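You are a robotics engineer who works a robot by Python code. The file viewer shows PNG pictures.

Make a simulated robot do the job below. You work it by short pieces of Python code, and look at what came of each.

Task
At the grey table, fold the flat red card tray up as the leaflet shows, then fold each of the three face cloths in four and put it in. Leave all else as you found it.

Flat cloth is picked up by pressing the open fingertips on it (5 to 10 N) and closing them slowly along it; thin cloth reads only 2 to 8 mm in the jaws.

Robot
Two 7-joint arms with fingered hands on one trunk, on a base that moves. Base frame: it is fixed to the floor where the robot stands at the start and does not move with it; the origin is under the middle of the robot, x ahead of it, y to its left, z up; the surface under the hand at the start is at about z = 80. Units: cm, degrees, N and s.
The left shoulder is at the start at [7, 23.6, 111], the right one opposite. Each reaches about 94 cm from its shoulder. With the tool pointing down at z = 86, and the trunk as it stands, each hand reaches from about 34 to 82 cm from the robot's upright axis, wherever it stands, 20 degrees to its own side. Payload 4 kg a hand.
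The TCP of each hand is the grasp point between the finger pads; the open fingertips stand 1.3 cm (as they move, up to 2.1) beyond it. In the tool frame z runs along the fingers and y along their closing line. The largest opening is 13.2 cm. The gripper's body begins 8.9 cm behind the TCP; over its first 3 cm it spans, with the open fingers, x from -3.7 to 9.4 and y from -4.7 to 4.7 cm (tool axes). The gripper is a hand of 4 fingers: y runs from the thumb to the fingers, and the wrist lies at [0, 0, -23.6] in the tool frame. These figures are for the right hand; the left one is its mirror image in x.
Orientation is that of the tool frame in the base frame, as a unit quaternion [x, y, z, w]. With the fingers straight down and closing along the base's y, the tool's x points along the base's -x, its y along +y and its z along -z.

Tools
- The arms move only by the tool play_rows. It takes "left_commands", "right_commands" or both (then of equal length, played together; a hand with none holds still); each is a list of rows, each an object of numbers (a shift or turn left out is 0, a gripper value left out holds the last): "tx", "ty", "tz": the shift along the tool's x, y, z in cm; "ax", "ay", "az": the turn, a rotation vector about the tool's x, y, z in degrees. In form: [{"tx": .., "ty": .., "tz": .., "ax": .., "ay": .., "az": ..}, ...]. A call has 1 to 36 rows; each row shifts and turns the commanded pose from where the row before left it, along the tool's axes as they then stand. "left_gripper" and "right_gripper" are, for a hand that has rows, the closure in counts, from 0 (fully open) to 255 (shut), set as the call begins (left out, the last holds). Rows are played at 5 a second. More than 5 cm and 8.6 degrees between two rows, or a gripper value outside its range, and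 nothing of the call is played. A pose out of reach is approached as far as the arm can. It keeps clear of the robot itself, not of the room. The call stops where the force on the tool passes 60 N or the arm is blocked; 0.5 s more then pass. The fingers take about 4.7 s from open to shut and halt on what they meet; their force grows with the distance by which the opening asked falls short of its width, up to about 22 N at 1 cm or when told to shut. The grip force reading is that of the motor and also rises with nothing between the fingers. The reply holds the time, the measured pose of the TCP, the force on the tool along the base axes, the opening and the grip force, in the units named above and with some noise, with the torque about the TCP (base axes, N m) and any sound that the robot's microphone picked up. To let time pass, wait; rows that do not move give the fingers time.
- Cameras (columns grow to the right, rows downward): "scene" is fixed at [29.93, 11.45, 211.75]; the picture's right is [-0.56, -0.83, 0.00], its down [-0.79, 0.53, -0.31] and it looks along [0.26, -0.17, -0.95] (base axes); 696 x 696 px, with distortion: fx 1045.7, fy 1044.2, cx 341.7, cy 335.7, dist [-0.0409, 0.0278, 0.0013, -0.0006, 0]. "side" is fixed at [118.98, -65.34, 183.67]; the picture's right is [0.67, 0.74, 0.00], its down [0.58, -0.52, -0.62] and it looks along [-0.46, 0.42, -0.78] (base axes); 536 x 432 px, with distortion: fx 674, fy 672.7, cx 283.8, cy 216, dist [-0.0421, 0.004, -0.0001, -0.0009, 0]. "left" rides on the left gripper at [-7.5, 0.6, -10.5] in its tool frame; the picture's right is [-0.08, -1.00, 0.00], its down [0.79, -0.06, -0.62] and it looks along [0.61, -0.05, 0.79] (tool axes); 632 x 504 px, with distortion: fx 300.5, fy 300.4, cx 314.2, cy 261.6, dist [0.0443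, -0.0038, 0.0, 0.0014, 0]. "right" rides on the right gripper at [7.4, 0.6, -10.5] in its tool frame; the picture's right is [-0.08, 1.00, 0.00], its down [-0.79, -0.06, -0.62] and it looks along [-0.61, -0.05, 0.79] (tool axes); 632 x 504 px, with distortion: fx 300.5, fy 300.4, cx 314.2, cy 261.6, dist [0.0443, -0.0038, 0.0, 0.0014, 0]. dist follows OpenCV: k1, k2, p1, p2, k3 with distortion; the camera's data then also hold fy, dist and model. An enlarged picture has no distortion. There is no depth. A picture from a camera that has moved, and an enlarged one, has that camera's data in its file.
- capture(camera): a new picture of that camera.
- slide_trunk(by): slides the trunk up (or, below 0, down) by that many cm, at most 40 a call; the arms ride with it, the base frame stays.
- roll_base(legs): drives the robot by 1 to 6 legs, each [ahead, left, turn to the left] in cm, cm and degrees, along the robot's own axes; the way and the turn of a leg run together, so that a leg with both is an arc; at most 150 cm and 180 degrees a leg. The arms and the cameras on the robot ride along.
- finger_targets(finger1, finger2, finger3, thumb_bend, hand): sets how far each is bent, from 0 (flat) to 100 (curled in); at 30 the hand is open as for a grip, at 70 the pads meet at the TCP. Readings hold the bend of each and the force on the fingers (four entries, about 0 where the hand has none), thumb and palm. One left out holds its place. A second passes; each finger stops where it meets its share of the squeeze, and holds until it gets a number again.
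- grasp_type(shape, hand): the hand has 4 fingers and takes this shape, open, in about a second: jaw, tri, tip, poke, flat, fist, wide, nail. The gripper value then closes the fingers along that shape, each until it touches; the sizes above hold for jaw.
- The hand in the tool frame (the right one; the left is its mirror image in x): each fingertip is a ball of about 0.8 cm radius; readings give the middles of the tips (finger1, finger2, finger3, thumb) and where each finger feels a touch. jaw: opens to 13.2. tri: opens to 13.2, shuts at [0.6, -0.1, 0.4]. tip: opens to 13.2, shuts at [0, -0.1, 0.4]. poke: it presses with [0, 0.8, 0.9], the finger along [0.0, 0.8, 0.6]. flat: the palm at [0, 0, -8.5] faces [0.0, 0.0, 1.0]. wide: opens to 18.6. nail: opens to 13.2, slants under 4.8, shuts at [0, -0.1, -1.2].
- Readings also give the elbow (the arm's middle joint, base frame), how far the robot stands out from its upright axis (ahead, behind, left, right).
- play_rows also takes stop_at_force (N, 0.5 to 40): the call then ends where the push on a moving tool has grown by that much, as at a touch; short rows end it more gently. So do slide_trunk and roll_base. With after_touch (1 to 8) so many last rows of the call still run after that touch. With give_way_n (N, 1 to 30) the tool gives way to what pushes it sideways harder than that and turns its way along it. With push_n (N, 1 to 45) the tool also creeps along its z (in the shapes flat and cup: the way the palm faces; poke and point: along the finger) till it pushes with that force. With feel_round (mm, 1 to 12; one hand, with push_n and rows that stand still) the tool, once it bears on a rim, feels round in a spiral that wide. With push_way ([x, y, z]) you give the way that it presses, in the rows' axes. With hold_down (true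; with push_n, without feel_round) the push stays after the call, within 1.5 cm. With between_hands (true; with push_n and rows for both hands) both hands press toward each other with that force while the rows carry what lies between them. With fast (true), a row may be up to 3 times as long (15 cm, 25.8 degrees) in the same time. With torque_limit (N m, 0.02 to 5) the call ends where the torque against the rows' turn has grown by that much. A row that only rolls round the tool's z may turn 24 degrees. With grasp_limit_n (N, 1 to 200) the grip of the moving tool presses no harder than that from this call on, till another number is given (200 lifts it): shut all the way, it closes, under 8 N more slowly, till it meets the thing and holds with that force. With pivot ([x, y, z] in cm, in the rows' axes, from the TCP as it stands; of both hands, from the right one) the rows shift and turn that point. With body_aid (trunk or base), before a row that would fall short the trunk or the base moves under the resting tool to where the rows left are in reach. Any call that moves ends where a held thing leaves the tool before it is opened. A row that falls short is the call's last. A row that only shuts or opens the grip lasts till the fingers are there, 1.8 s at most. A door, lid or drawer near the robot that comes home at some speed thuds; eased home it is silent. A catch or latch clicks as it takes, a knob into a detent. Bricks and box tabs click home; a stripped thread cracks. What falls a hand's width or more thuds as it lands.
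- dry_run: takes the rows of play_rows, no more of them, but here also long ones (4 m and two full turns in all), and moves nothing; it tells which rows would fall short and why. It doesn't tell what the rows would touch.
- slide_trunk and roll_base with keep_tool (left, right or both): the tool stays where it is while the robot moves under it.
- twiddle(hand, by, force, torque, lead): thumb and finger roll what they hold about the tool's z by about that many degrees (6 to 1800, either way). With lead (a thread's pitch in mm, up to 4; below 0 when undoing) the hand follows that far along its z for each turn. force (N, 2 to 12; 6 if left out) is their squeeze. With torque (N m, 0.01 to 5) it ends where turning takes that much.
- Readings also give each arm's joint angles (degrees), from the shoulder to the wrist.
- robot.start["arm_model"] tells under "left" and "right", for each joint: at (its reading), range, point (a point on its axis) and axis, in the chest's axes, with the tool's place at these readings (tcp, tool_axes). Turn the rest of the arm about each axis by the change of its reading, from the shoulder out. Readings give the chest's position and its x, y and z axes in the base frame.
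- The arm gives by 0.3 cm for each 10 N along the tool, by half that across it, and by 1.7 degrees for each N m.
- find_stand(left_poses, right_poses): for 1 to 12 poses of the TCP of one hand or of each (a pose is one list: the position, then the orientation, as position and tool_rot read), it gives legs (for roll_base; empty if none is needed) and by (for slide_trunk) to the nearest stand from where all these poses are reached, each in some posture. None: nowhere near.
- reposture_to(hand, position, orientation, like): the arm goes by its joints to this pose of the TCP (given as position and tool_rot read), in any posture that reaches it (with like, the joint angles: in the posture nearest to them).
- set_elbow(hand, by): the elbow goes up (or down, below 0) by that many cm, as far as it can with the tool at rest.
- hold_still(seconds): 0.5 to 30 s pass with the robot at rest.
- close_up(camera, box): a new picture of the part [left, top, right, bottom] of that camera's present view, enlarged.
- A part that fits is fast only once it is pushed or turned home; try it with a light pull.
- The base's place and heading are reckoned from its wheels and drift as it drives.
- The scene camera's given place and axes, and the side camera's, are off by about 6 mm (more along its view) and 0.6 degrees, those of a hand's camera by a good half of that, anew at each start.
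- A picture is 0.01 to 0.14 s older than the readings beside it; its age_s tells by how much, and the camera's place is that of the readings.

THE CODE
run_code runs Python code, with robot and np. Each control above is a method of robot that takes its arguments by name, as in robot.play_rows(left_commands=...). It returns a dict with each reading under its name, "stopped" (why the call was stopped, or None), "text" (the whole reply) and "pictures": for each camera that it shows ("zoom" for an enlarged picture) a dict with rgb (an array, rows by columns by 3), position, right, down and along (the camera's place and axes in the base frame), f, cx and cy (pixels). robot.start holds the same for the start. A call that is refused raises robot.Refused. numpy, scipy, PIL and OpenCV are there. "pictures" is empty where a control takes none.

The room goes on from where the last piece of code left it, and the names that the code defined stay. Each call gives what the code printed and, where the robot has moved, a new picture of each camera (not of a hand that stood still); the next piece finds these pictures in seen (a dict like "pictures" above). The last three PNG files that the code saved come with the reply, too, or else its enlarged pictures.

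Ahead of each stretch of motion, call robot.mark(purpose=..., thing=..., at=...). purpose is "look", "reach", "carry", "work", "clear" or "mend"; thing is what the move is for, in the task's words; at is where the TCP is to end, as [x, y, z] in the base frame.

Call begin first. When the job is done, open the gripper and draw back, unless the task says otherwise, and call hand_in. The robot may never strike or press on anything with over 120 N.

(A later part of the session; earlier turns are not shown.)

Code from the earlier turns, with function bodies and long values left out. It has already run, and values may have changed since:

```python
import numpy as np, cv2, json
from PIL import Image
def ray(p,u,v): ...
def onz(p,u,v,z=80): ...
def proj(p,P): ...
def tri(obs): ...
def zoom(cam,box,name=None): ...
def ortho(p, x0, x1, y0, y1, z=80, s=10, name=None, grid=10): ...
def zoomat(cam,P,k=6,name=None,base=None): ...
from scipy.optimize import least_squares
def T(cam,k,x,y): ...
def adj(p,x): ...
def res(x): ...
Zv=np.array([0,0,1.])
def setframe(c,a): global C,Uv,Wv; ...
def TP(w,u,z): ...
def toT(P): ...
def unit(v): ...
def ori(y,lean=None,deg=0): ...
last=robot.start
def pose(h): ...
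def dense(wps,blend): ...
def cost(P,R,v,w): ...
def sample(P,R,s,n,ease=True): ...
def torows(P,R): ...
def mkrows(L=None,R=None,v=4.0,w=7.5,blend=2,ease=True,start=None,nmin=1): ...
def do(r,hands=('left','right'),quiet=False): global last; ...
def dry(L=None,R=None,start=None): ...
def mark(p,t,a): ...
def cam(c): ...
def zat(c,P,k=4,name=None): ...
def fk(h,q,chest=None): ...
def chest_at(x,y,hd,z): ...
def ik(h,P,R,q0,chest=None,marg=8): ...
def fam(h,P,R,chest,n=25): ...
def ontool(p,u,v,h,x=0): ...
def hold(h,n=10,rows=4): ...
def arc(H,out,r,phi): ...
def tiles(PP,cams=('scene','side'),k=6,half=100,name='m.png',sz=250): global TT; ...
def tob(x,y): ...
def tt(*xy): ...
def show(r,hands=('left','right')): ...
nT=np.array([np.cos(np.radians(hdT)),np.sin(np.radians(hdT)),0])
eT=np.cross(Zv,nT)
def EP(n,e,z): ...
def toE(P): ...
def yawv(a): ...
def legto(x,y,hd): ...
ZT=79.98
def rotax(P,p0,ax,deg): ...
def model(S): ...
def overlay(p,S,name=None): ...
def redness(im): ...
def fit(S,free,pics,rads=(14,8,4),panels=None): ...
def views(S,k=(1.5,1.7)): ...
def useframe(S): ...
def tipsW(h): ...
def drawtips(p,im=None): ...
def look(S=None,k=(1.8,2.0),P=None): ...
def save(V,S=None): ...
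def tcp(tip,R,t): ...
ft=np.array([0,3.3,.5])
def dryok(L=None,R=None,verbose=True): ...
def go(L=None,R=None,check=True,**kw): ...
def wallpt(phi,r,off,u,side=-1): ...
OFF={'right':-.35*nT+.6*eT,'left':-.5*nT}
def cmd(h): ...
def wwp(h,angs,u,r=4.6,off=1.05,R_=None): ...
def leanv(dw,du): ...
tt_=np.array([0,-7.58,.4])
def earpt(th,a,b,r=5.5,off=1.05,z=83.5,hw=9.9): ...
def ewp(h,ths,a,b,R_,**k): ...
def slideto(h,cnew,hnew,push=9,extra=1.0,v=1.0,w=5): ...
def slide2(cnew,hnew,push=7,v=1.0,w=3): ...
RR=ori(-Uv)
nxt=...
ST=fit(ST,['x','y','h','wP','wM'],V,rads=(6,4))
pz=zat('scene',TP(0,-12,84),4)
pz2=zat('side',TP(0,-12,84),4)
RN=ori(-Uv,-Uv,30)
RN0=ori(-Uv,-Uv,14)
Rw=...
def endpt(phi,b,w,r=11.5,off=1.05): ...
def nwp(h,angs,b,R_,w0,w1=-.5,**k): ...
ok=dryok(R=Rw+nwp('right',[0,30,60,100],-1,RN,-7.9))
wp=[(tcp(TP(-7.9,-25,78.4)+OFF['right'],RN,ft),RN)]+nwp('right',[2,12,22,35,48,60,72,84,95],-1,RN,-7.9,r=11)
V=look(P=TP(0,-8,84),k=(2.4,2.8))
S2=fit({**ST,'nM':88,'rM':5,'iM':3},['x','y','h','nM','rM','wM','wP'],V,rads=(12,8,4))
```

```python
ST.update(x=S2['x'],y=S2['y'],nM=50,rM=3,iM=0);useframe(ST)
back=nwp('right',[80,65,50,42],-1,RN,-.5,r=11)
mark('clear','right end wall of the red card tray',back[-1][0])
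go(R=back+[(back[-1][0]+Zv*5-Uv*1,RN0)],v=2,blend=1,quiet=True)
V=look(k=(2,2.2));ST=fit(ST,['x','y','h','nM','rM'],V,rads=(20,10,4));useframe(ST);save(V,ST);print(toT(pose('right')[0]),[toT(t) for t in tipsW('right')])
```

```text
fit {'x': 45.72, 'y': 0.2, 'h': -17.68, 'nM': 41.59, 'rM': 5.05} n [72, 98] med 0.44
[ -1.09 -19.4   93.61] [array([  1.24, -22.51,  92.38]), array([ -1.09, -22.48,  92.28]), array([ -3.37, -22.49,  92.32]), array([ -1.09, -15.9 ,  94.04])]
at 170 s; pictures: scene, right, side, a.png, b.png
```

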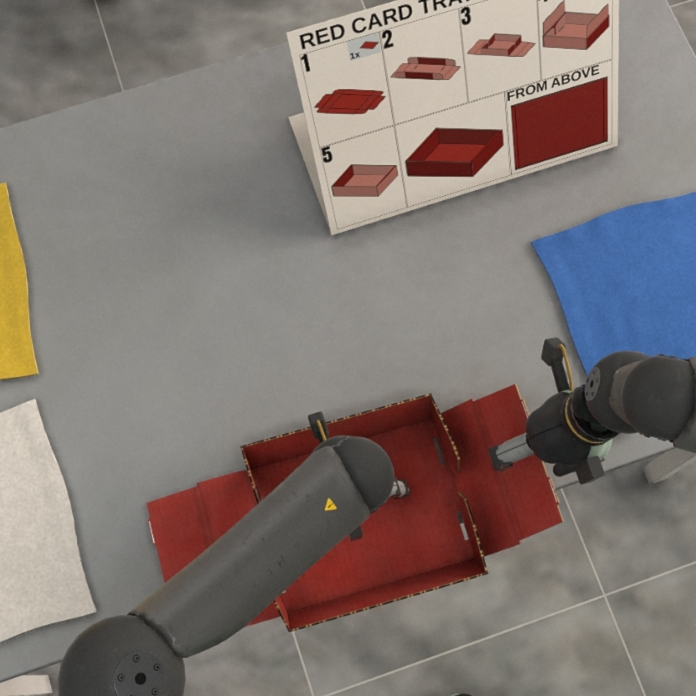

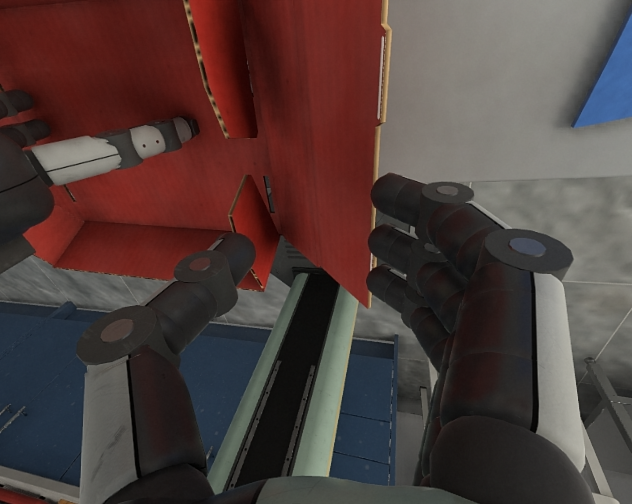

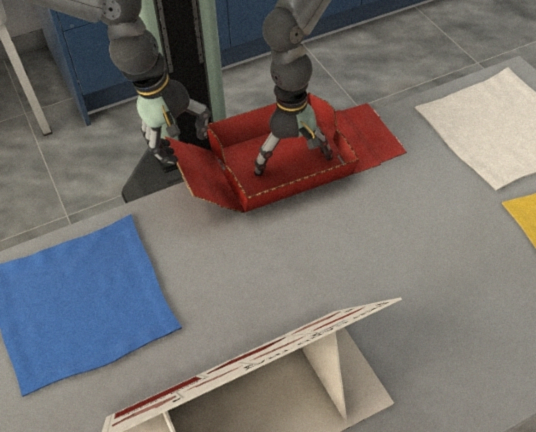

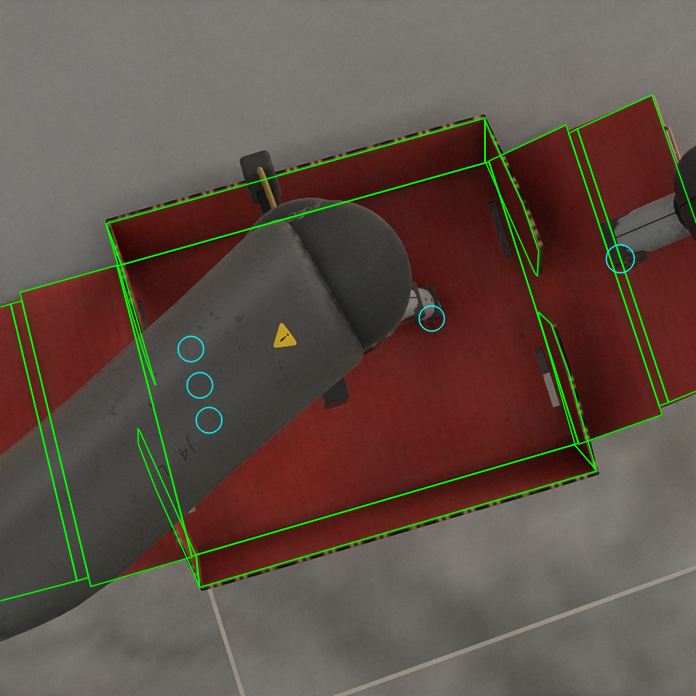

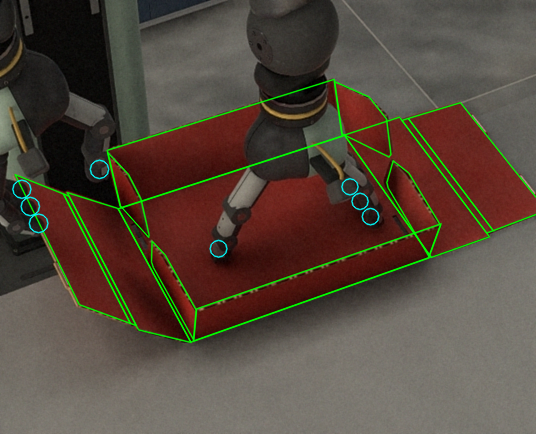

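```python
LN=ori(Uv,Uv,30);LN0=ori(Uv,Uv,14);RH=ori(-Uv,-Uv,12);fs=np.array([0,1.3,.5])
Pl,Rl=pose('left')
mark('clear','red card tray',Pl+Zv*9)
go(L=[(Pl+Zv*9,Rl)],v=3,start={'left':cmd('left')},quiet=True)
Lw=[(TP(-3,19,91),LN0),(tcp(TP(-10.05,28.3,85)+OFF['left'],LN,ft),LN),(tcp(TP(-10.05,28,80.5)+OFF['left'],LN,ft),LN)]
Rw=[(tcp(TP(3.8,-5.7,91)+OFF['right'],RH,fs),RH),(tcp(TP(3.8,-5.7,82)+OFF['right'],RH,fs),RH)]
ok=dryok(L=Lw+nwp('left',[0,30,60,100],1,LN,-10),R=Rw);print(ok)
if ok:
    mark('reach','left end flap of the red card tray',Lw[-1][0])
    go(L=Lw,R=Rw,v=2.3,w=5,left_gripper=158,right_gripper=235,quiet=True)
    way=[float(a) for a in RH.inv().apply(-Zv)]
    go(R=[(tcp(TP(3.8,-5.7,80.9)+OFF['right'],RH,fs),RH)],v=.35,ease=False,push_n=24,push_way=way,hold_down=True,tail=4)
    print([toT(t) for t in tipsW('left')])
    V=look(P=TP(0,15,82));ST=fit(ST,['x','y','h'],V,rads=(6,4));useframe(ST);save(V,ST)
```

```text
True
t 178.0 stopped None
right T [ 3.26 -4.01 81.62] F(wuz) [-3.74 -2.77 27.9 ] open 0.93 ff [7.1, 9.0, 11.6, 0.0, 0.0, 0.0] touch [[2.0, 1.16, 1.36], [-0.21, 1.1, 1.43], [-2.51, 1.13, 1.34], None] q [ 100   19 -117   87  -56   15 -107]
[array([-8.3 , 27.66, 80.52]), array([-10.66,  27.72,  80.48]), array([-12.85,  27.7 ,  80.45]), array([-10.59,  21.81,  83.99])]
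fit {'x': 45.89, 'y': 0.39, 'h': -17.69} n [83, 83] med 0.47
at 178 s; pictures: scene, right, left, side, a.png, b.png
```

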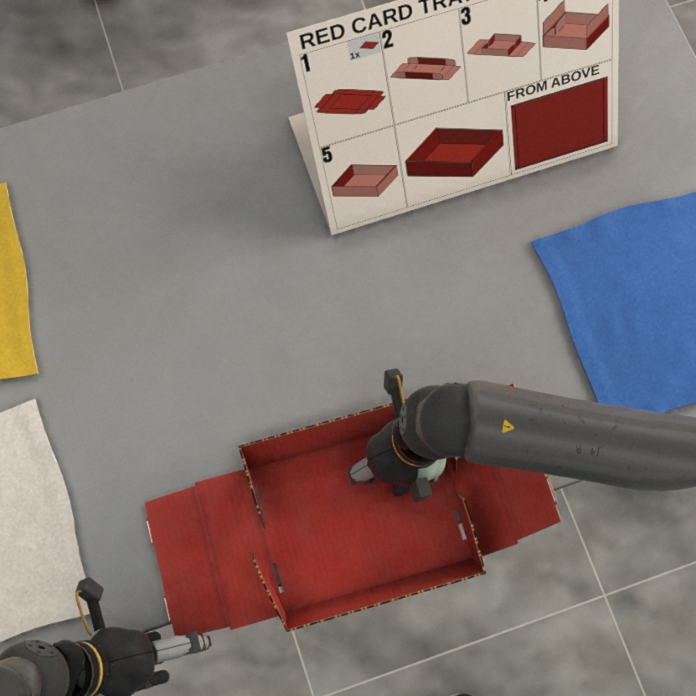

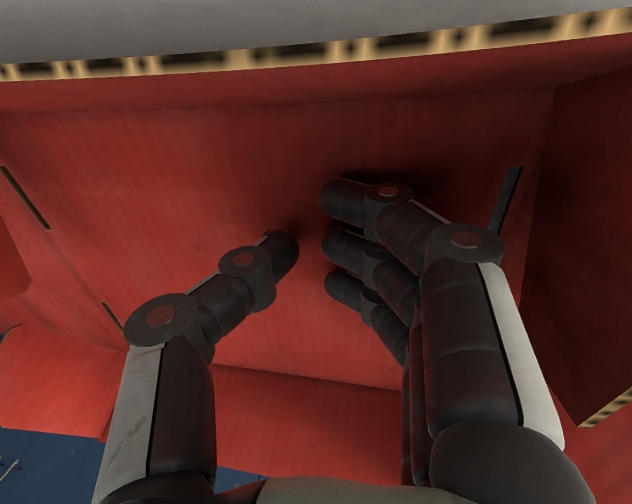

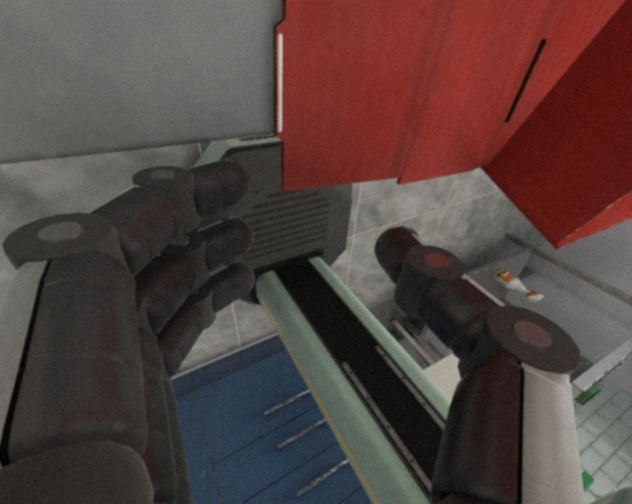

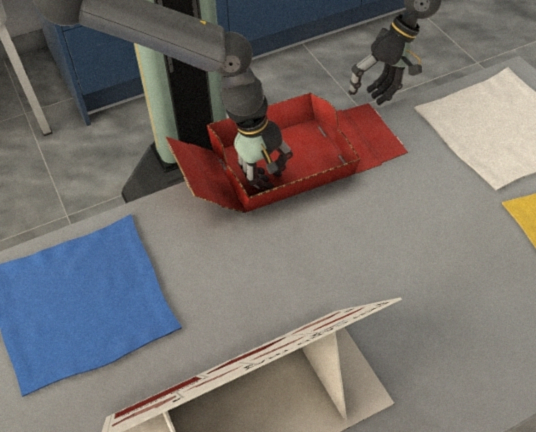

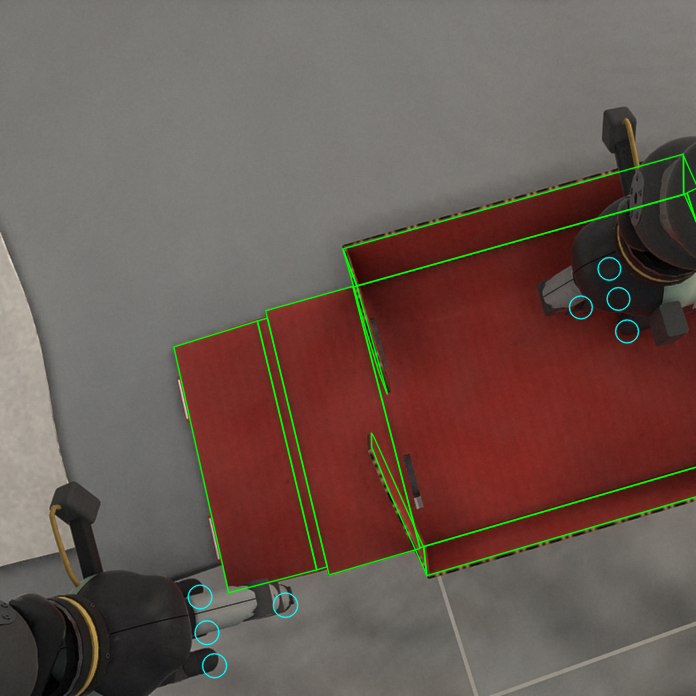

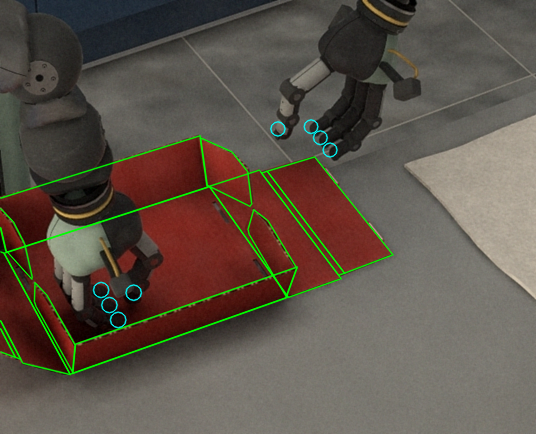

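```python
pl=cam('left')
print('corner',toT(onz(pl,283,190,80)),'edge',toT(onz(pl,275,133,79.75)),toT(onz(pl,60,157,79.75)),'base corner',toT(onz(pl,483,167,80)))
print('finger by camera',ontool(pl,224,185,'left',-2.3),last['left_fingertips'][0])
z=zoom('left',[130,80,340,248],'a.png')
```

```text
corner [-9.07 25.11 80.  ] edge [-6.72 25.36 79.75] [-7.   32.31 79.75] base corner [-9.92 10.52 80.  ]
finger by camera [-2.3   3.72  0.74] [-2.28, 3.27, 0.53]
at 178 s; pictures: a.png
```

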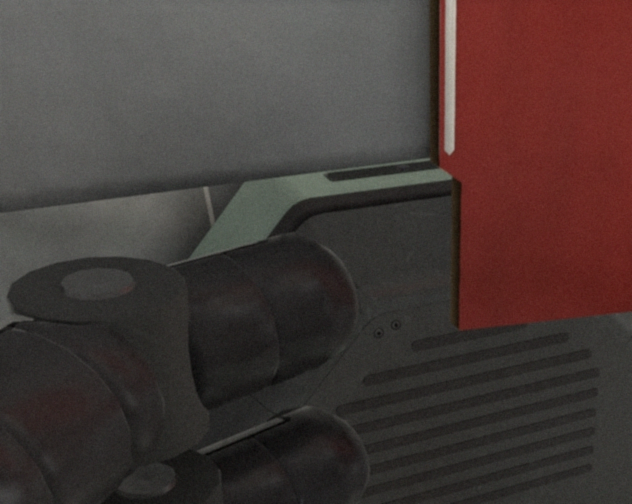

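```python
def rimpt(rho,b,w,r=4.0,off=1.05,n=90):
    def d(a): a=np.radians(a);return np.array([np.cos(a),np.sin(a)])
    h=np.array([12.4,0])+6.37*d(n)+.73*d(n+rho/2)
    p=h+r*d(n+rho)+off*d(n+rho-90)
    return TP(w,b*p[0],ZT+p[1])
def rwp(h,rhos,b,R_,w=-.8,t=None,**k): return [(tcp(rimpt(a,b,w,**k)+OFF[h],R_,ft if t is None else t),R_) for a in rhos]
def nwp(h,angs,b,R_,w0,w1=-.8,a0=14,**k):
    return [(tcp(endpt(a,b,np.interp(a,[a0,65],[w0,w1]),**k)+OFF[h],R_,ft),R_) for a in angs]
wp=[(tcp(TP(-10.05,27.6,78.5)+OFF['left'],LN,ft),LN),(tcp(TP(-10.05,25,78.4)+OFF['left'],LN,ft),LN)]+nwp('left',[2,14,24,35,48,60,72,84],1,LN,-10.05,r=11)+rwp('left',[5,20,35,50],1,LN)
mark('work','left end wall of the red card tray',wp[-1][0])
go(L=wp,v=1.4,blend=.6,tail=2)
show(last,['right'])
V=look(P=TP(0,8,84),k=(2.4,2.8));S2=fit({**ST,'nP':95,'rP':20,'iP':20},['x','y','h','nP','rP','iP','wM','wP'],V,rads=(12,8,4));save(V,S2)
```

```text
t 183.5 stopped None
left T [-1.06  6.84 92.62] F(wuz) [-0.66  2.73  1.8 ] open 5.09 ff [0.0, 0.6, 2.6, 0.1, 0.0, 0.0] touch [None, [0.52, 3.31, 1.38], [2.68, 3.38, 1.42], None] q [ 107   40 -110  103  -51   24 -112]
t 183.5 stopped None
right T [ 3.2  -4.17 81.64] F(wuz) [-1.71 -0.23 23.3 ] open 1.02 ff [7.3, 3.9, 11.8, 0.0, 0.0, 0.0] touch [[2.13, 1.19, 1.4], [-0.28, 1.22, 1.31], [-2.56, 1.26, 1.41], None] q [ 101   19 -117   87  -56   14 -107]
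fit {'x': 45.86, 'y': 0.4, 'h': -18.12, 'nP': 98.88, 'rP': 18.84, 'iP': 20.66, 'wM': 69.31, 'wP': 73.72} n [38, 45] med 0.25
at 184 s; pictures: scene, left, side, a.png, b.png
```

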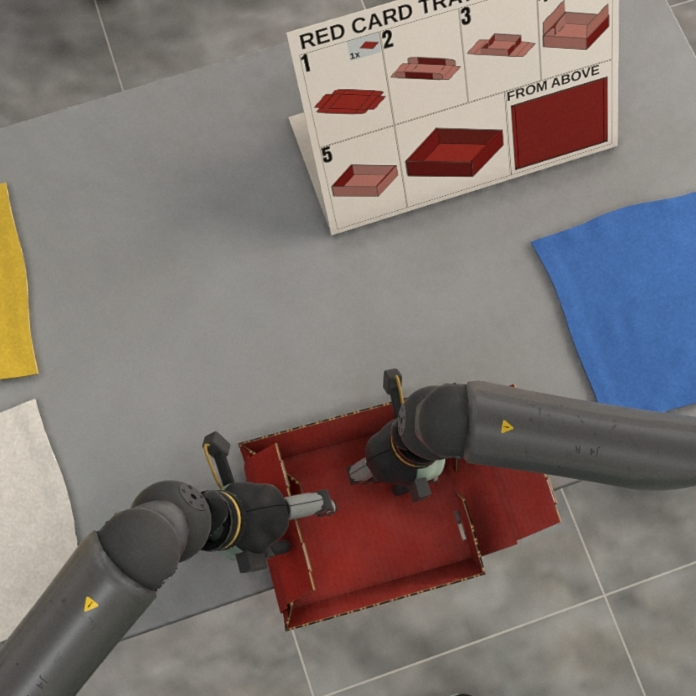

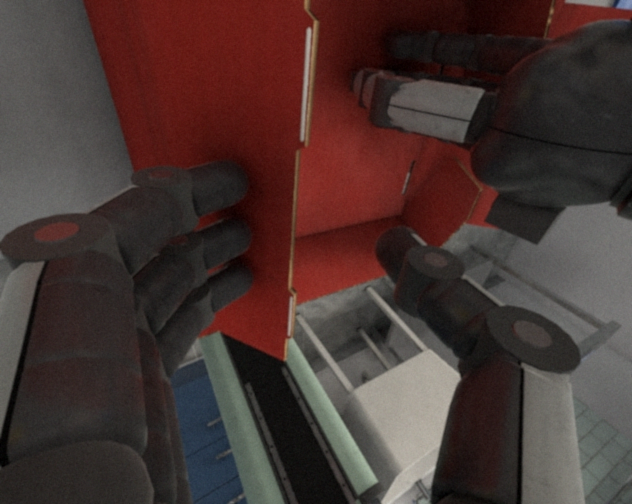

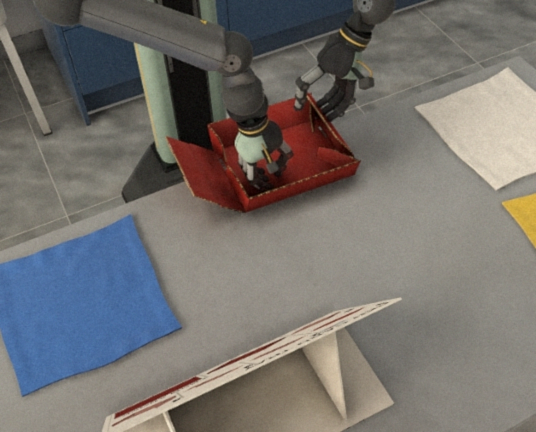

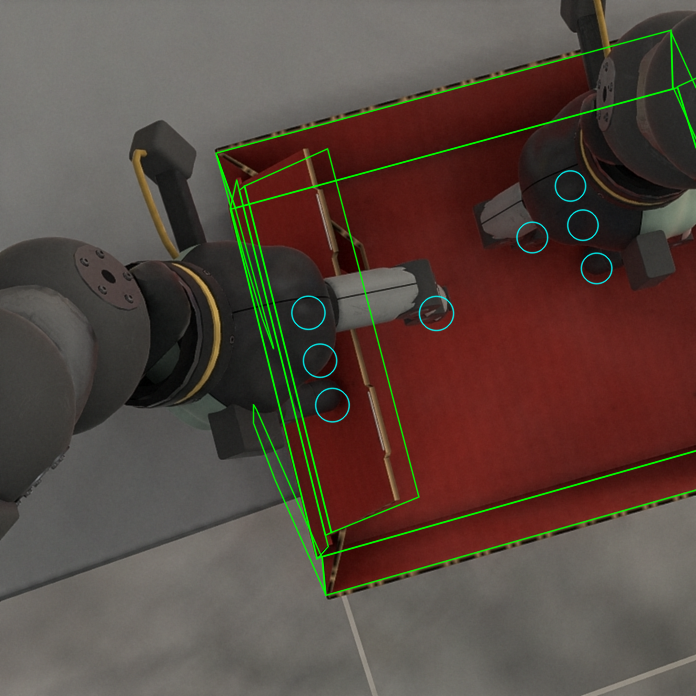

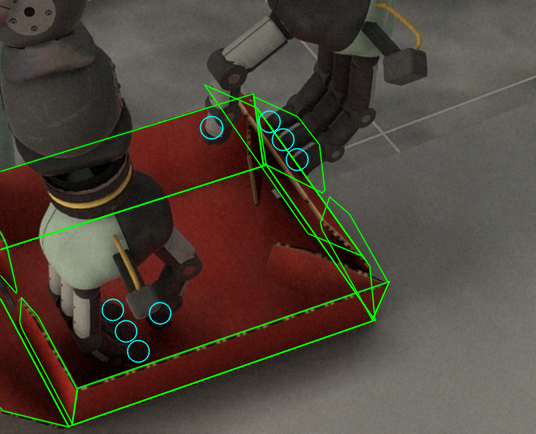

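```python
pz=zat('scene',TP(0,9,86),3.6);pz2=zat('side',TP(0,9,86),4.5)
Image.fromarray(pz['rgb']).save('a.png');Image.fromarray(pz2['rgb']).save('b.png')
for n in (100,105,110,115):
  for r in (10,20,30):
    m=model({**S2,'nP':n,'rP':r/2,'iP':r/2});print(n,r,proj(pz,m['iP'][1]),proj(pz,m['nP'][1]),proj(pz,m['nP'][2]),proj(pz2,m['iP'][1]),proj(pz2,m['nP'][1]))
```

```text
100 10 [[268.66  59.77]] [[214.    96.74]] [[351.75 647.57]] [[365.95 233.24]] [[409.44 332.38]]
100 20 [[300.53  54.47]] [[214.    96.74]] [[351.75 647.57]] [[344.17 247.99]] [[409.44 332.38]]
100 30 [[329.65  51.05]] [[214.    96.74]] [[351.75 647.57]] [[324.18 264.81]] [[409.44 332.38]]
105 10 [[302.41  53.08]] [[229.91  93.22]] [[368.23 643.19]] [[342.84 246.4 ]] [[398.49 337.89]]
105 20 [[332.88  48.75]] [[229.91  93.22]] [[368.23 643.19]] [[321.9  262.28]] [[398.49 337.89]]
105 30 [[360.11  46.35]] [[229.91  93.22]] [[368.23 643.19]] [[303.1  279.95]] [[398.49 337.89]]
110 10 [[335.11  47.31]] [[245.55  90.08]] [[384.36 639.02]] [[320.33 260.89]] [[387.72 344.05]]
110 20 [[363.89  43.99]] [[245.55  90.08]] [[384.36 639.02]] [[300.43 277.76]] [[387.72 344.05]]
110 30 [[389.    42.63]] [[245.55  90.08]] [[384.36 639.02]] [[282.98 296.11]] [[387.72 344.05]]
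115 10 [[366.45  42.53]] [[260.78  87.35]] [[400.02 635.09]] [[298.62 276.57]] [[377.2 350.8]]
115 20 [[393.3   40.23]] [[260.78  87.35]] [[400.02 635.09]] [[279.94 294.26]] [[377.2 350.8]]
115 30 [[416.08  39.9 ]] [[260.78  87.35]] [[400.02 635.09]] [[264.01 313.12]] [[377.2 350.8]]
at 184 s; pictures: a.png, b.png
```

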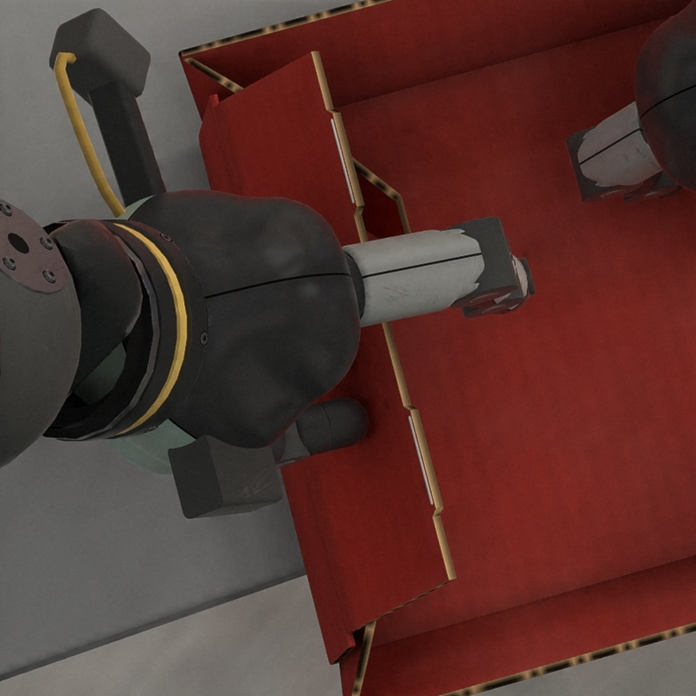

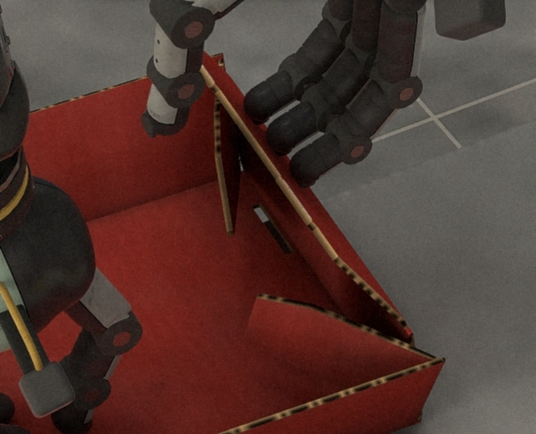

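```python
ST.update(x=S2['x'],y=S2['y'],h=S2['h']);useframe(ST)
wp=[rwp('left',[a],1,LN,r=r,off=1.15)[0] for a,r in ((57,3.6),(66,3.2),(76,3.0))]
mark('work','left inner wall of the red card tray',wp[-1][0])
go(L=wp,v=.6,blend=.3,tail=2)
def two(P,k=(3.4,4.2),S=None):
    global pz,pz2
    pz=zat('scene',P,k[0]);pz2=zat('side',P,k[1])
    Image.fromarray(overlay(pz,S) if S else pz['rgb']).save('a.png');Image.fromarray(overlay(pz2,S) if S else pz2['rgb']).save('b.png')
two(TP(0,9,86))
```

```text
t 185.3 stopped None
left T [-1.12  6.23 91.05] F(wuz) [-0.21  1.3   5.4 ] open 5.06 ff [0.0, 0.0, 5.1, 0.1, 0.0, 0.0] touch [None, None, [2.52, 3.44, 1.44], None] q [ 105   39 -110  102  -49   23 -112]
at 185 s; pictures: scene, left, side, a.png, b.png
```

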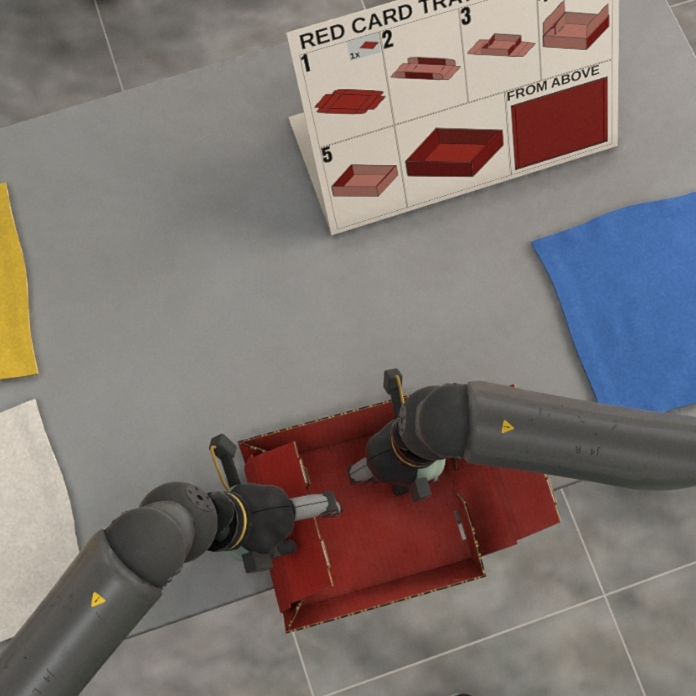

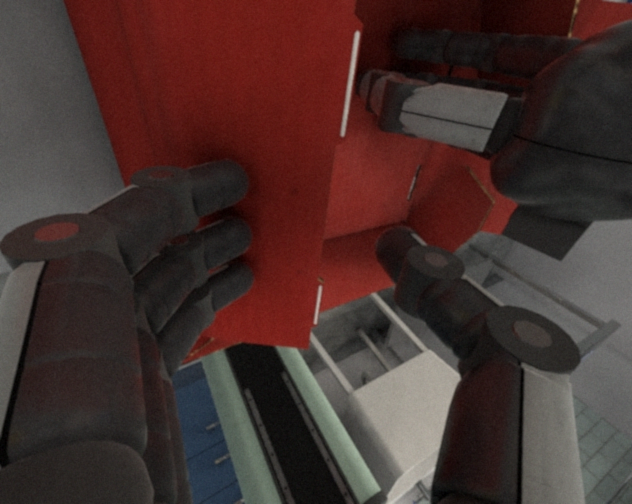

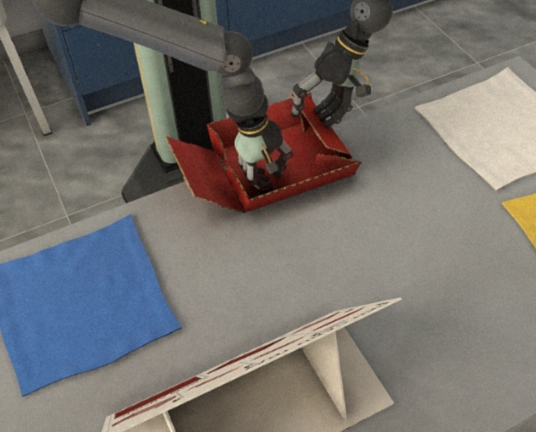

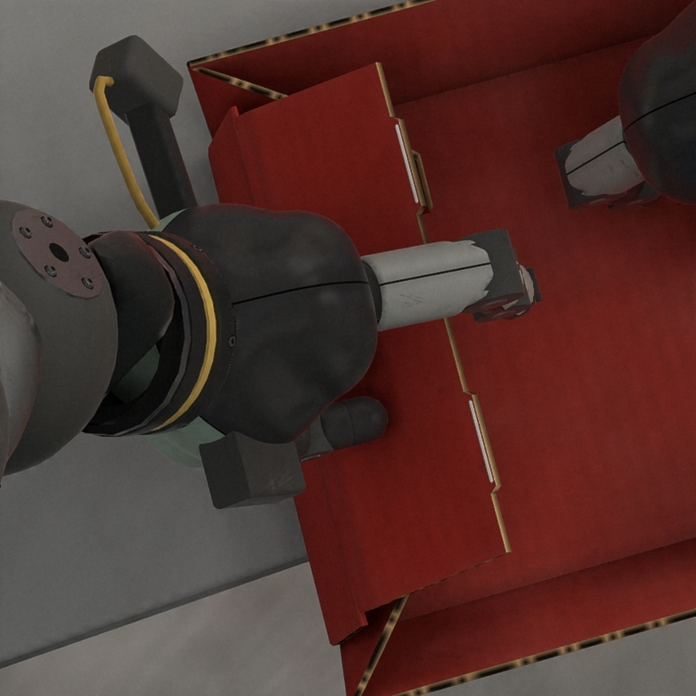

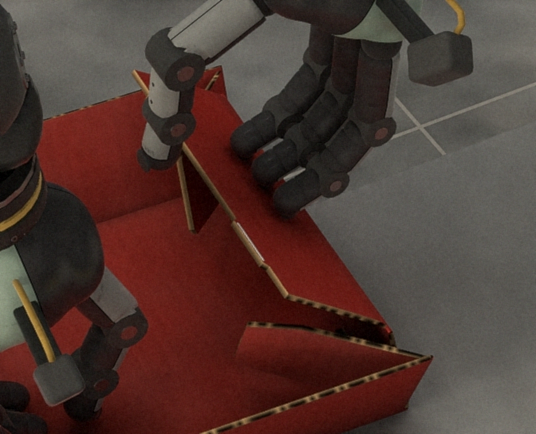

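```python
def solve(S,free,picks):
    def f(x):
        S_={**S,**dict(zip(free,x))}
        for e in 'PM':
            if 'r'+e in free and 'i'+e not in free:S_['i'+e]=S_['r'+e]
        m=model(S_);f.S=S_
        return np.concatenate([proj(p,m[k][i])[0]-np.array(uv) for p,k,i,uv in picks])
    s=least_squares(f,[S[k] for k in free]);f(s.x);print({k:round(float(f.S[k]),1) for k in free},np.round(s.fun));return f.S
S2=solve({**ST,'nP':100,'rP':25},['nP','rP'],[(pz,'iP',1,(381,63)),(pz,'iP',2,(510,550)),(pz,'nP',1,(238,108)),(pz2,'iP',1,(287,298)),(pz2,'iP',2,(133,72))])
P,R=pose('left')
mark('work','left inner wall of the red card tray',P+1.4*Uv-.3*Zv)
go(L=[(P+.7*Uv-.1*Zv,R),(P+1.4*Uv-.25*Zv,R)],v=.4,blend=.2,tail=2)
two(TP(0,9,86))
```

```text
{'nP': 104.8, 'rP': 20.1} [-0.  1.  1.  3. -2.  0. -3. -3. -3. -1.]
t 186.8 stopped None
left T [-1.1   7.77 90.6 ] F(wuz) [0.8  1.73 3.  ] open 5.09 ff [0.1, 0.1, 3.0, 0.1, 0.0, 0.0] touch [None, None, [2.62, 3.41, 1.41], None] q [ 105   41 -110  102  -50   23 -114]
at 187 s; pictures: scene, left, side, a.png, b.png
```

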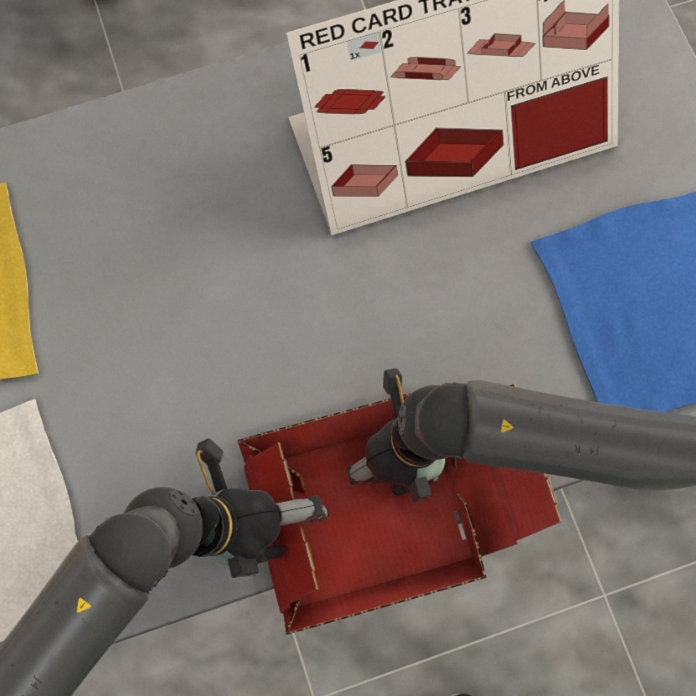

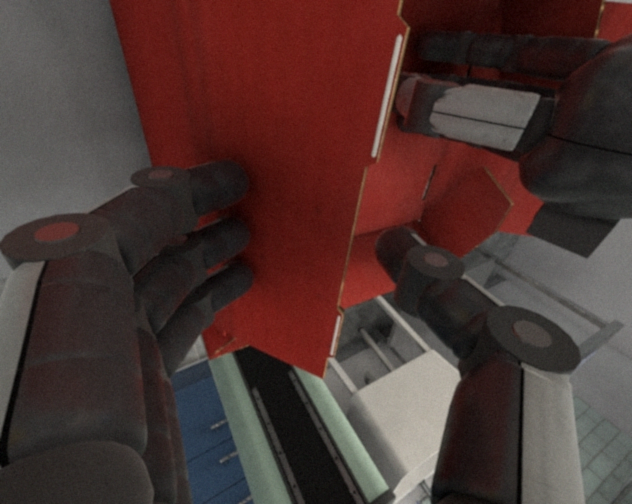

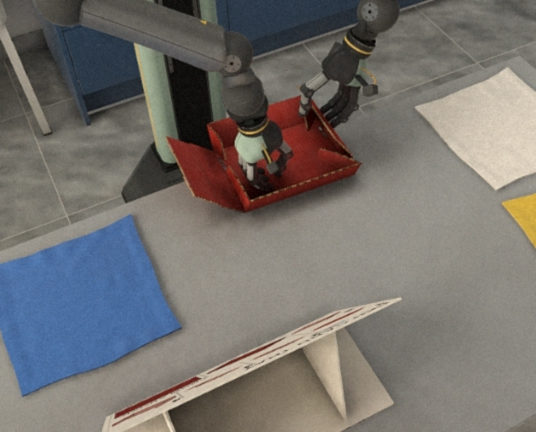

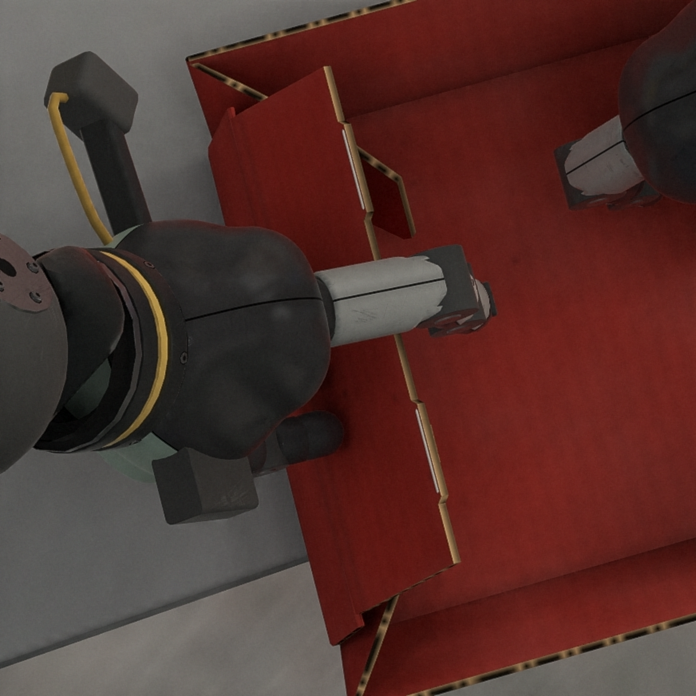

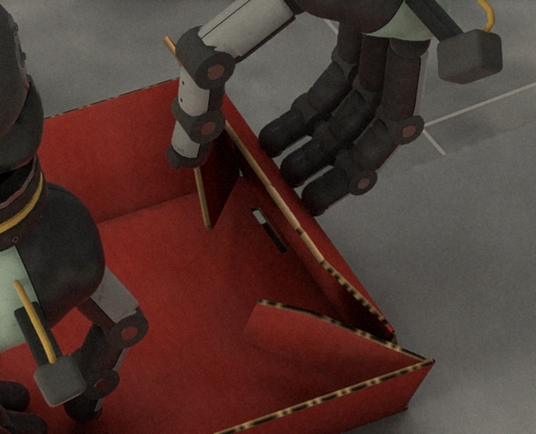

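```python
wp=[rwp('left',[a],1,LN,r=r,off=1.15,n=n)[0] for a,r,n in ((27,3.0,103),(38,4.0,103),(55,4.3,103),(72,4.3,102),(88,4.3,100),(102,4.3,97))]
mark('work','left inner wall of the red card tray',wp[-1][0])
go(L=wp,v=.5,blend=.3,ease=False,stop_at_force=5)
two(TP(0,9,86))
```

```text
t 191.0 stopped stopped in row 16 (left hand): the force on the tool changed by as much as was asked; the commanded pose now lies on the row's line, as far along as the tool got
left T [-1.21  3.23 89.13] F(wuz) [-0.01 -1.58  3.5 ] open 4.98 ff [1.1, 1.0, 1.5, 0.0, 0.0, 0.0] touch [[-2.36, 3.25, 1.43], [-0.01, 3.22, 1.51], [2.29, 3.3, 1.55], None] q [ 102   35 -109  102  -48   20 -111]
at 191 s; pictures: scene, left, side, a.png, b.png
```

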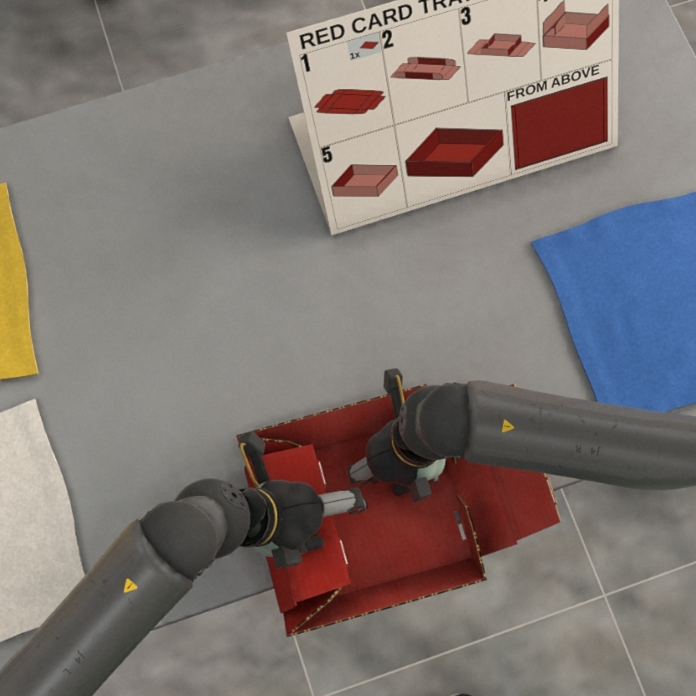

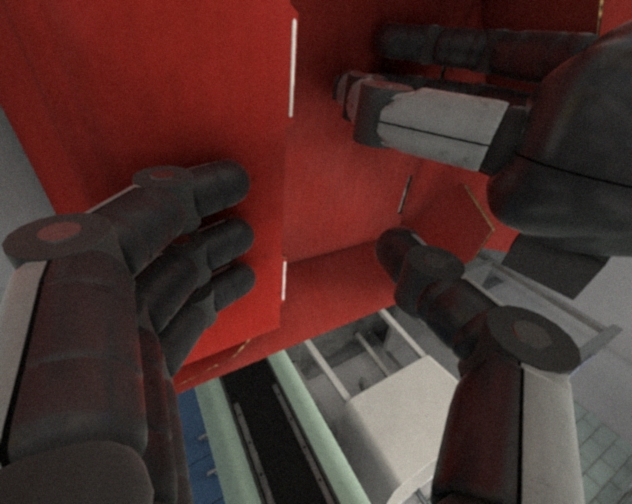

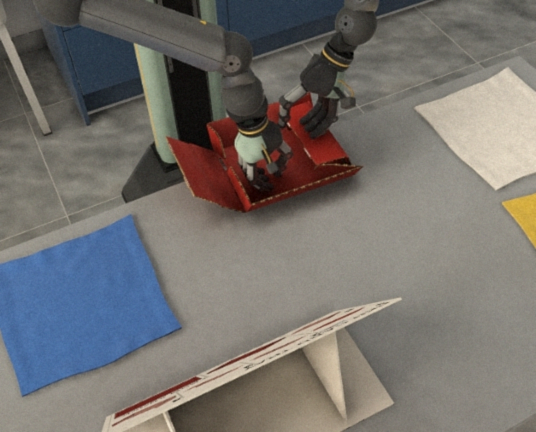

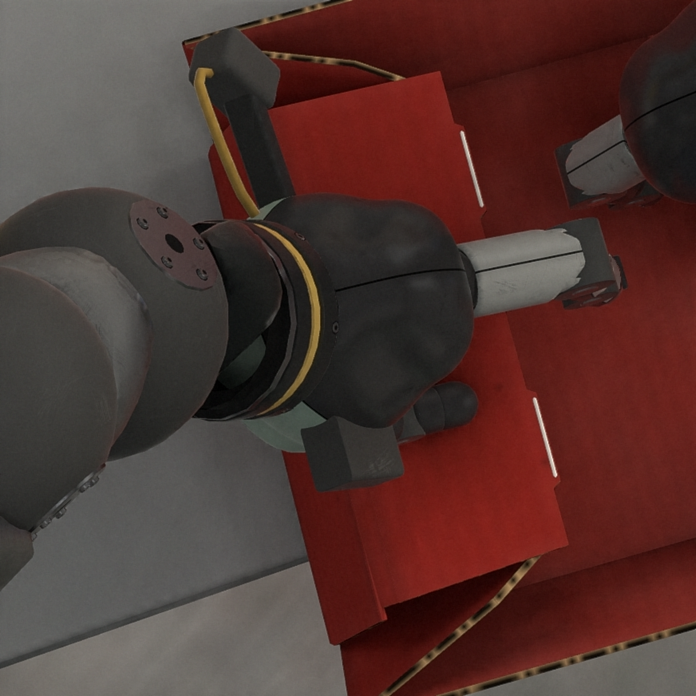

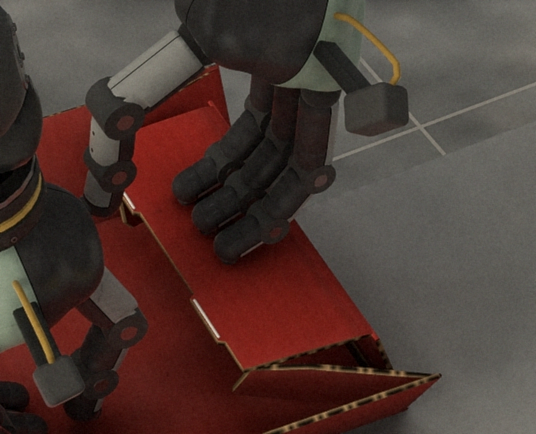

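```python
S2=solve({**ST,'nP':110,'rP':40},['nP','rP'],[(pz,'iP',1,(440,73)),(pz,'iP',2,(567,545)),(pz,'nP',2,(385,620)),(pz2,'iP',1,(243,370))])
wp=[(tcp(TP(-.8,u,z)+OFF['left'],LN,ft),LN) for u,z in ((7.2,89.5),(10,91),(14,91),(19,90),(22,89.5))]
mark('clear','left inner wall of the red card tray',wp[-1][0])
go(L=wp,v=1.2,blend=1,tail=1)
two(TP(0,11,86),k=(3,3.6))
```

```text
{'nP': 111.2, 'rP': 35.7} [-0.  1.  1.  2.  1.  1. -0. -1.]
t 195.7 stopped None
left T [-1.03 19.21 91.39] F(wuz) [ 0.    0.32 -0.1 ] open 5.02 ff [0.1, 0.0, 0.0, 0.0, 0.2, 0.1] touch None q [ 109   52 -115   99  -55   30 -128]
at 196 s; pictures: scene, left, side, a.png, b.png
```

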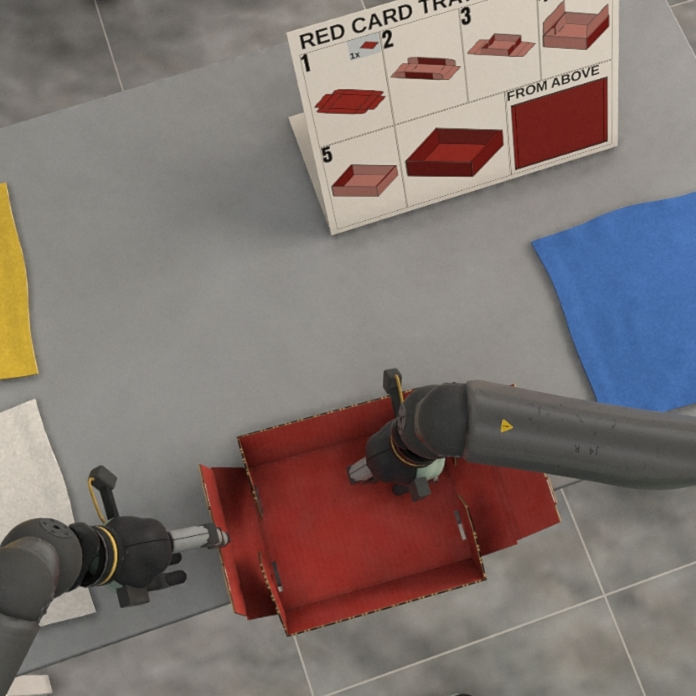

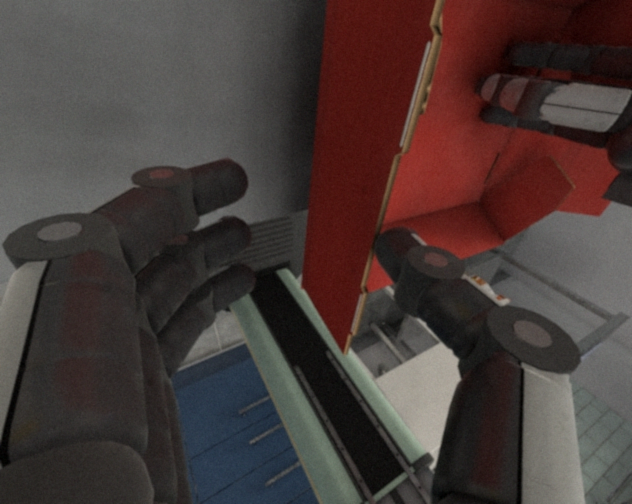

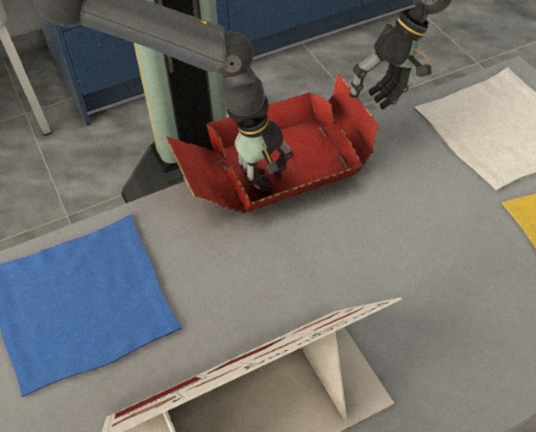

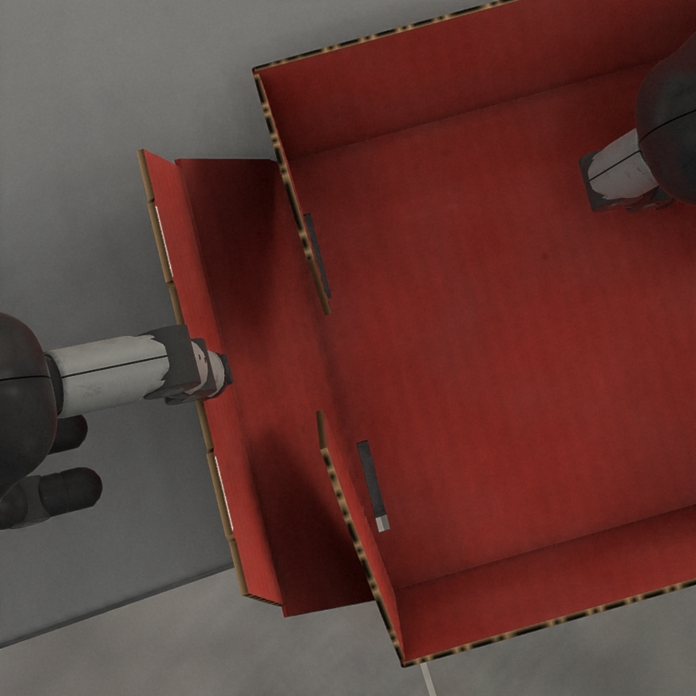

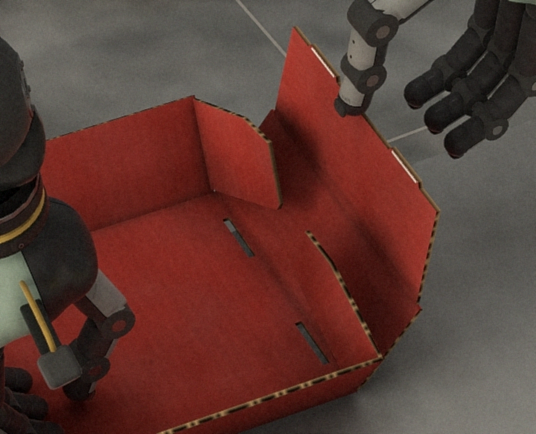

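```python
V=look(k=(2,2.2));ST=fit({**ST,'nP':55,'rP':15,'iP':15,'wM':63,'wP':70},['x','y','h','wM','wP'],V,rads=(10,6,4),panels=['wM','wP','nM','iM']);useframe(ST)
ST=solve(ST,['nP','rP'],[(pz,'iP',1,(143,150)),(pz,'iP',2,(246,596)),(pz,'nP',2,(285,615)),(pz,'nP',1,(176,159)),(pz2,'iP',1,(437,212)),(pz2,'iP',2,(295,27))])
ST=solve(ST,['eMP','ePP'],[(pz,'ePP',2,(329,313)),(pz2,'ePP',2,(309,233)),(pz,'eMP',2,(321,411)),(pz2,'eMP',3,(270,142))])
save(V,ST)
print([toT(p) for p in model(ST)['iP']],[toT(t) for t in tipsW('left')])
```

```text
fit {'x': 45.94, 'y': 0.33, 'h': -18.01, 'wM': 62.02, 'wP': 65.1} n [48, 39] med 0.39
{'nP': 54.8, 'rP': 15.7} [-2. -1.  0. -3.  0.  1. -1.  1.  0. -1. -2. -1.]
{'eMP': 85.1, 'ePP': 90.3} [-11.   6. -13.  21.  -2.  -2.   0.   5.]
[array([ 8.8 , 16.32, 85.87]), array([ 8.63, 16.71, 91.94]), array([-8.63, 16.71, 91.94]), array([-8.8 , 16.32, 85.87])] [array([ 1.2 , 21.89, 89.12]), array([-1.12, 21.87, 89.33]), array([-3.38, 21.83, 89.24]), array([-1.03, 16.  , 92.82])]
at 196 s; pictures: a.png, b.png
```

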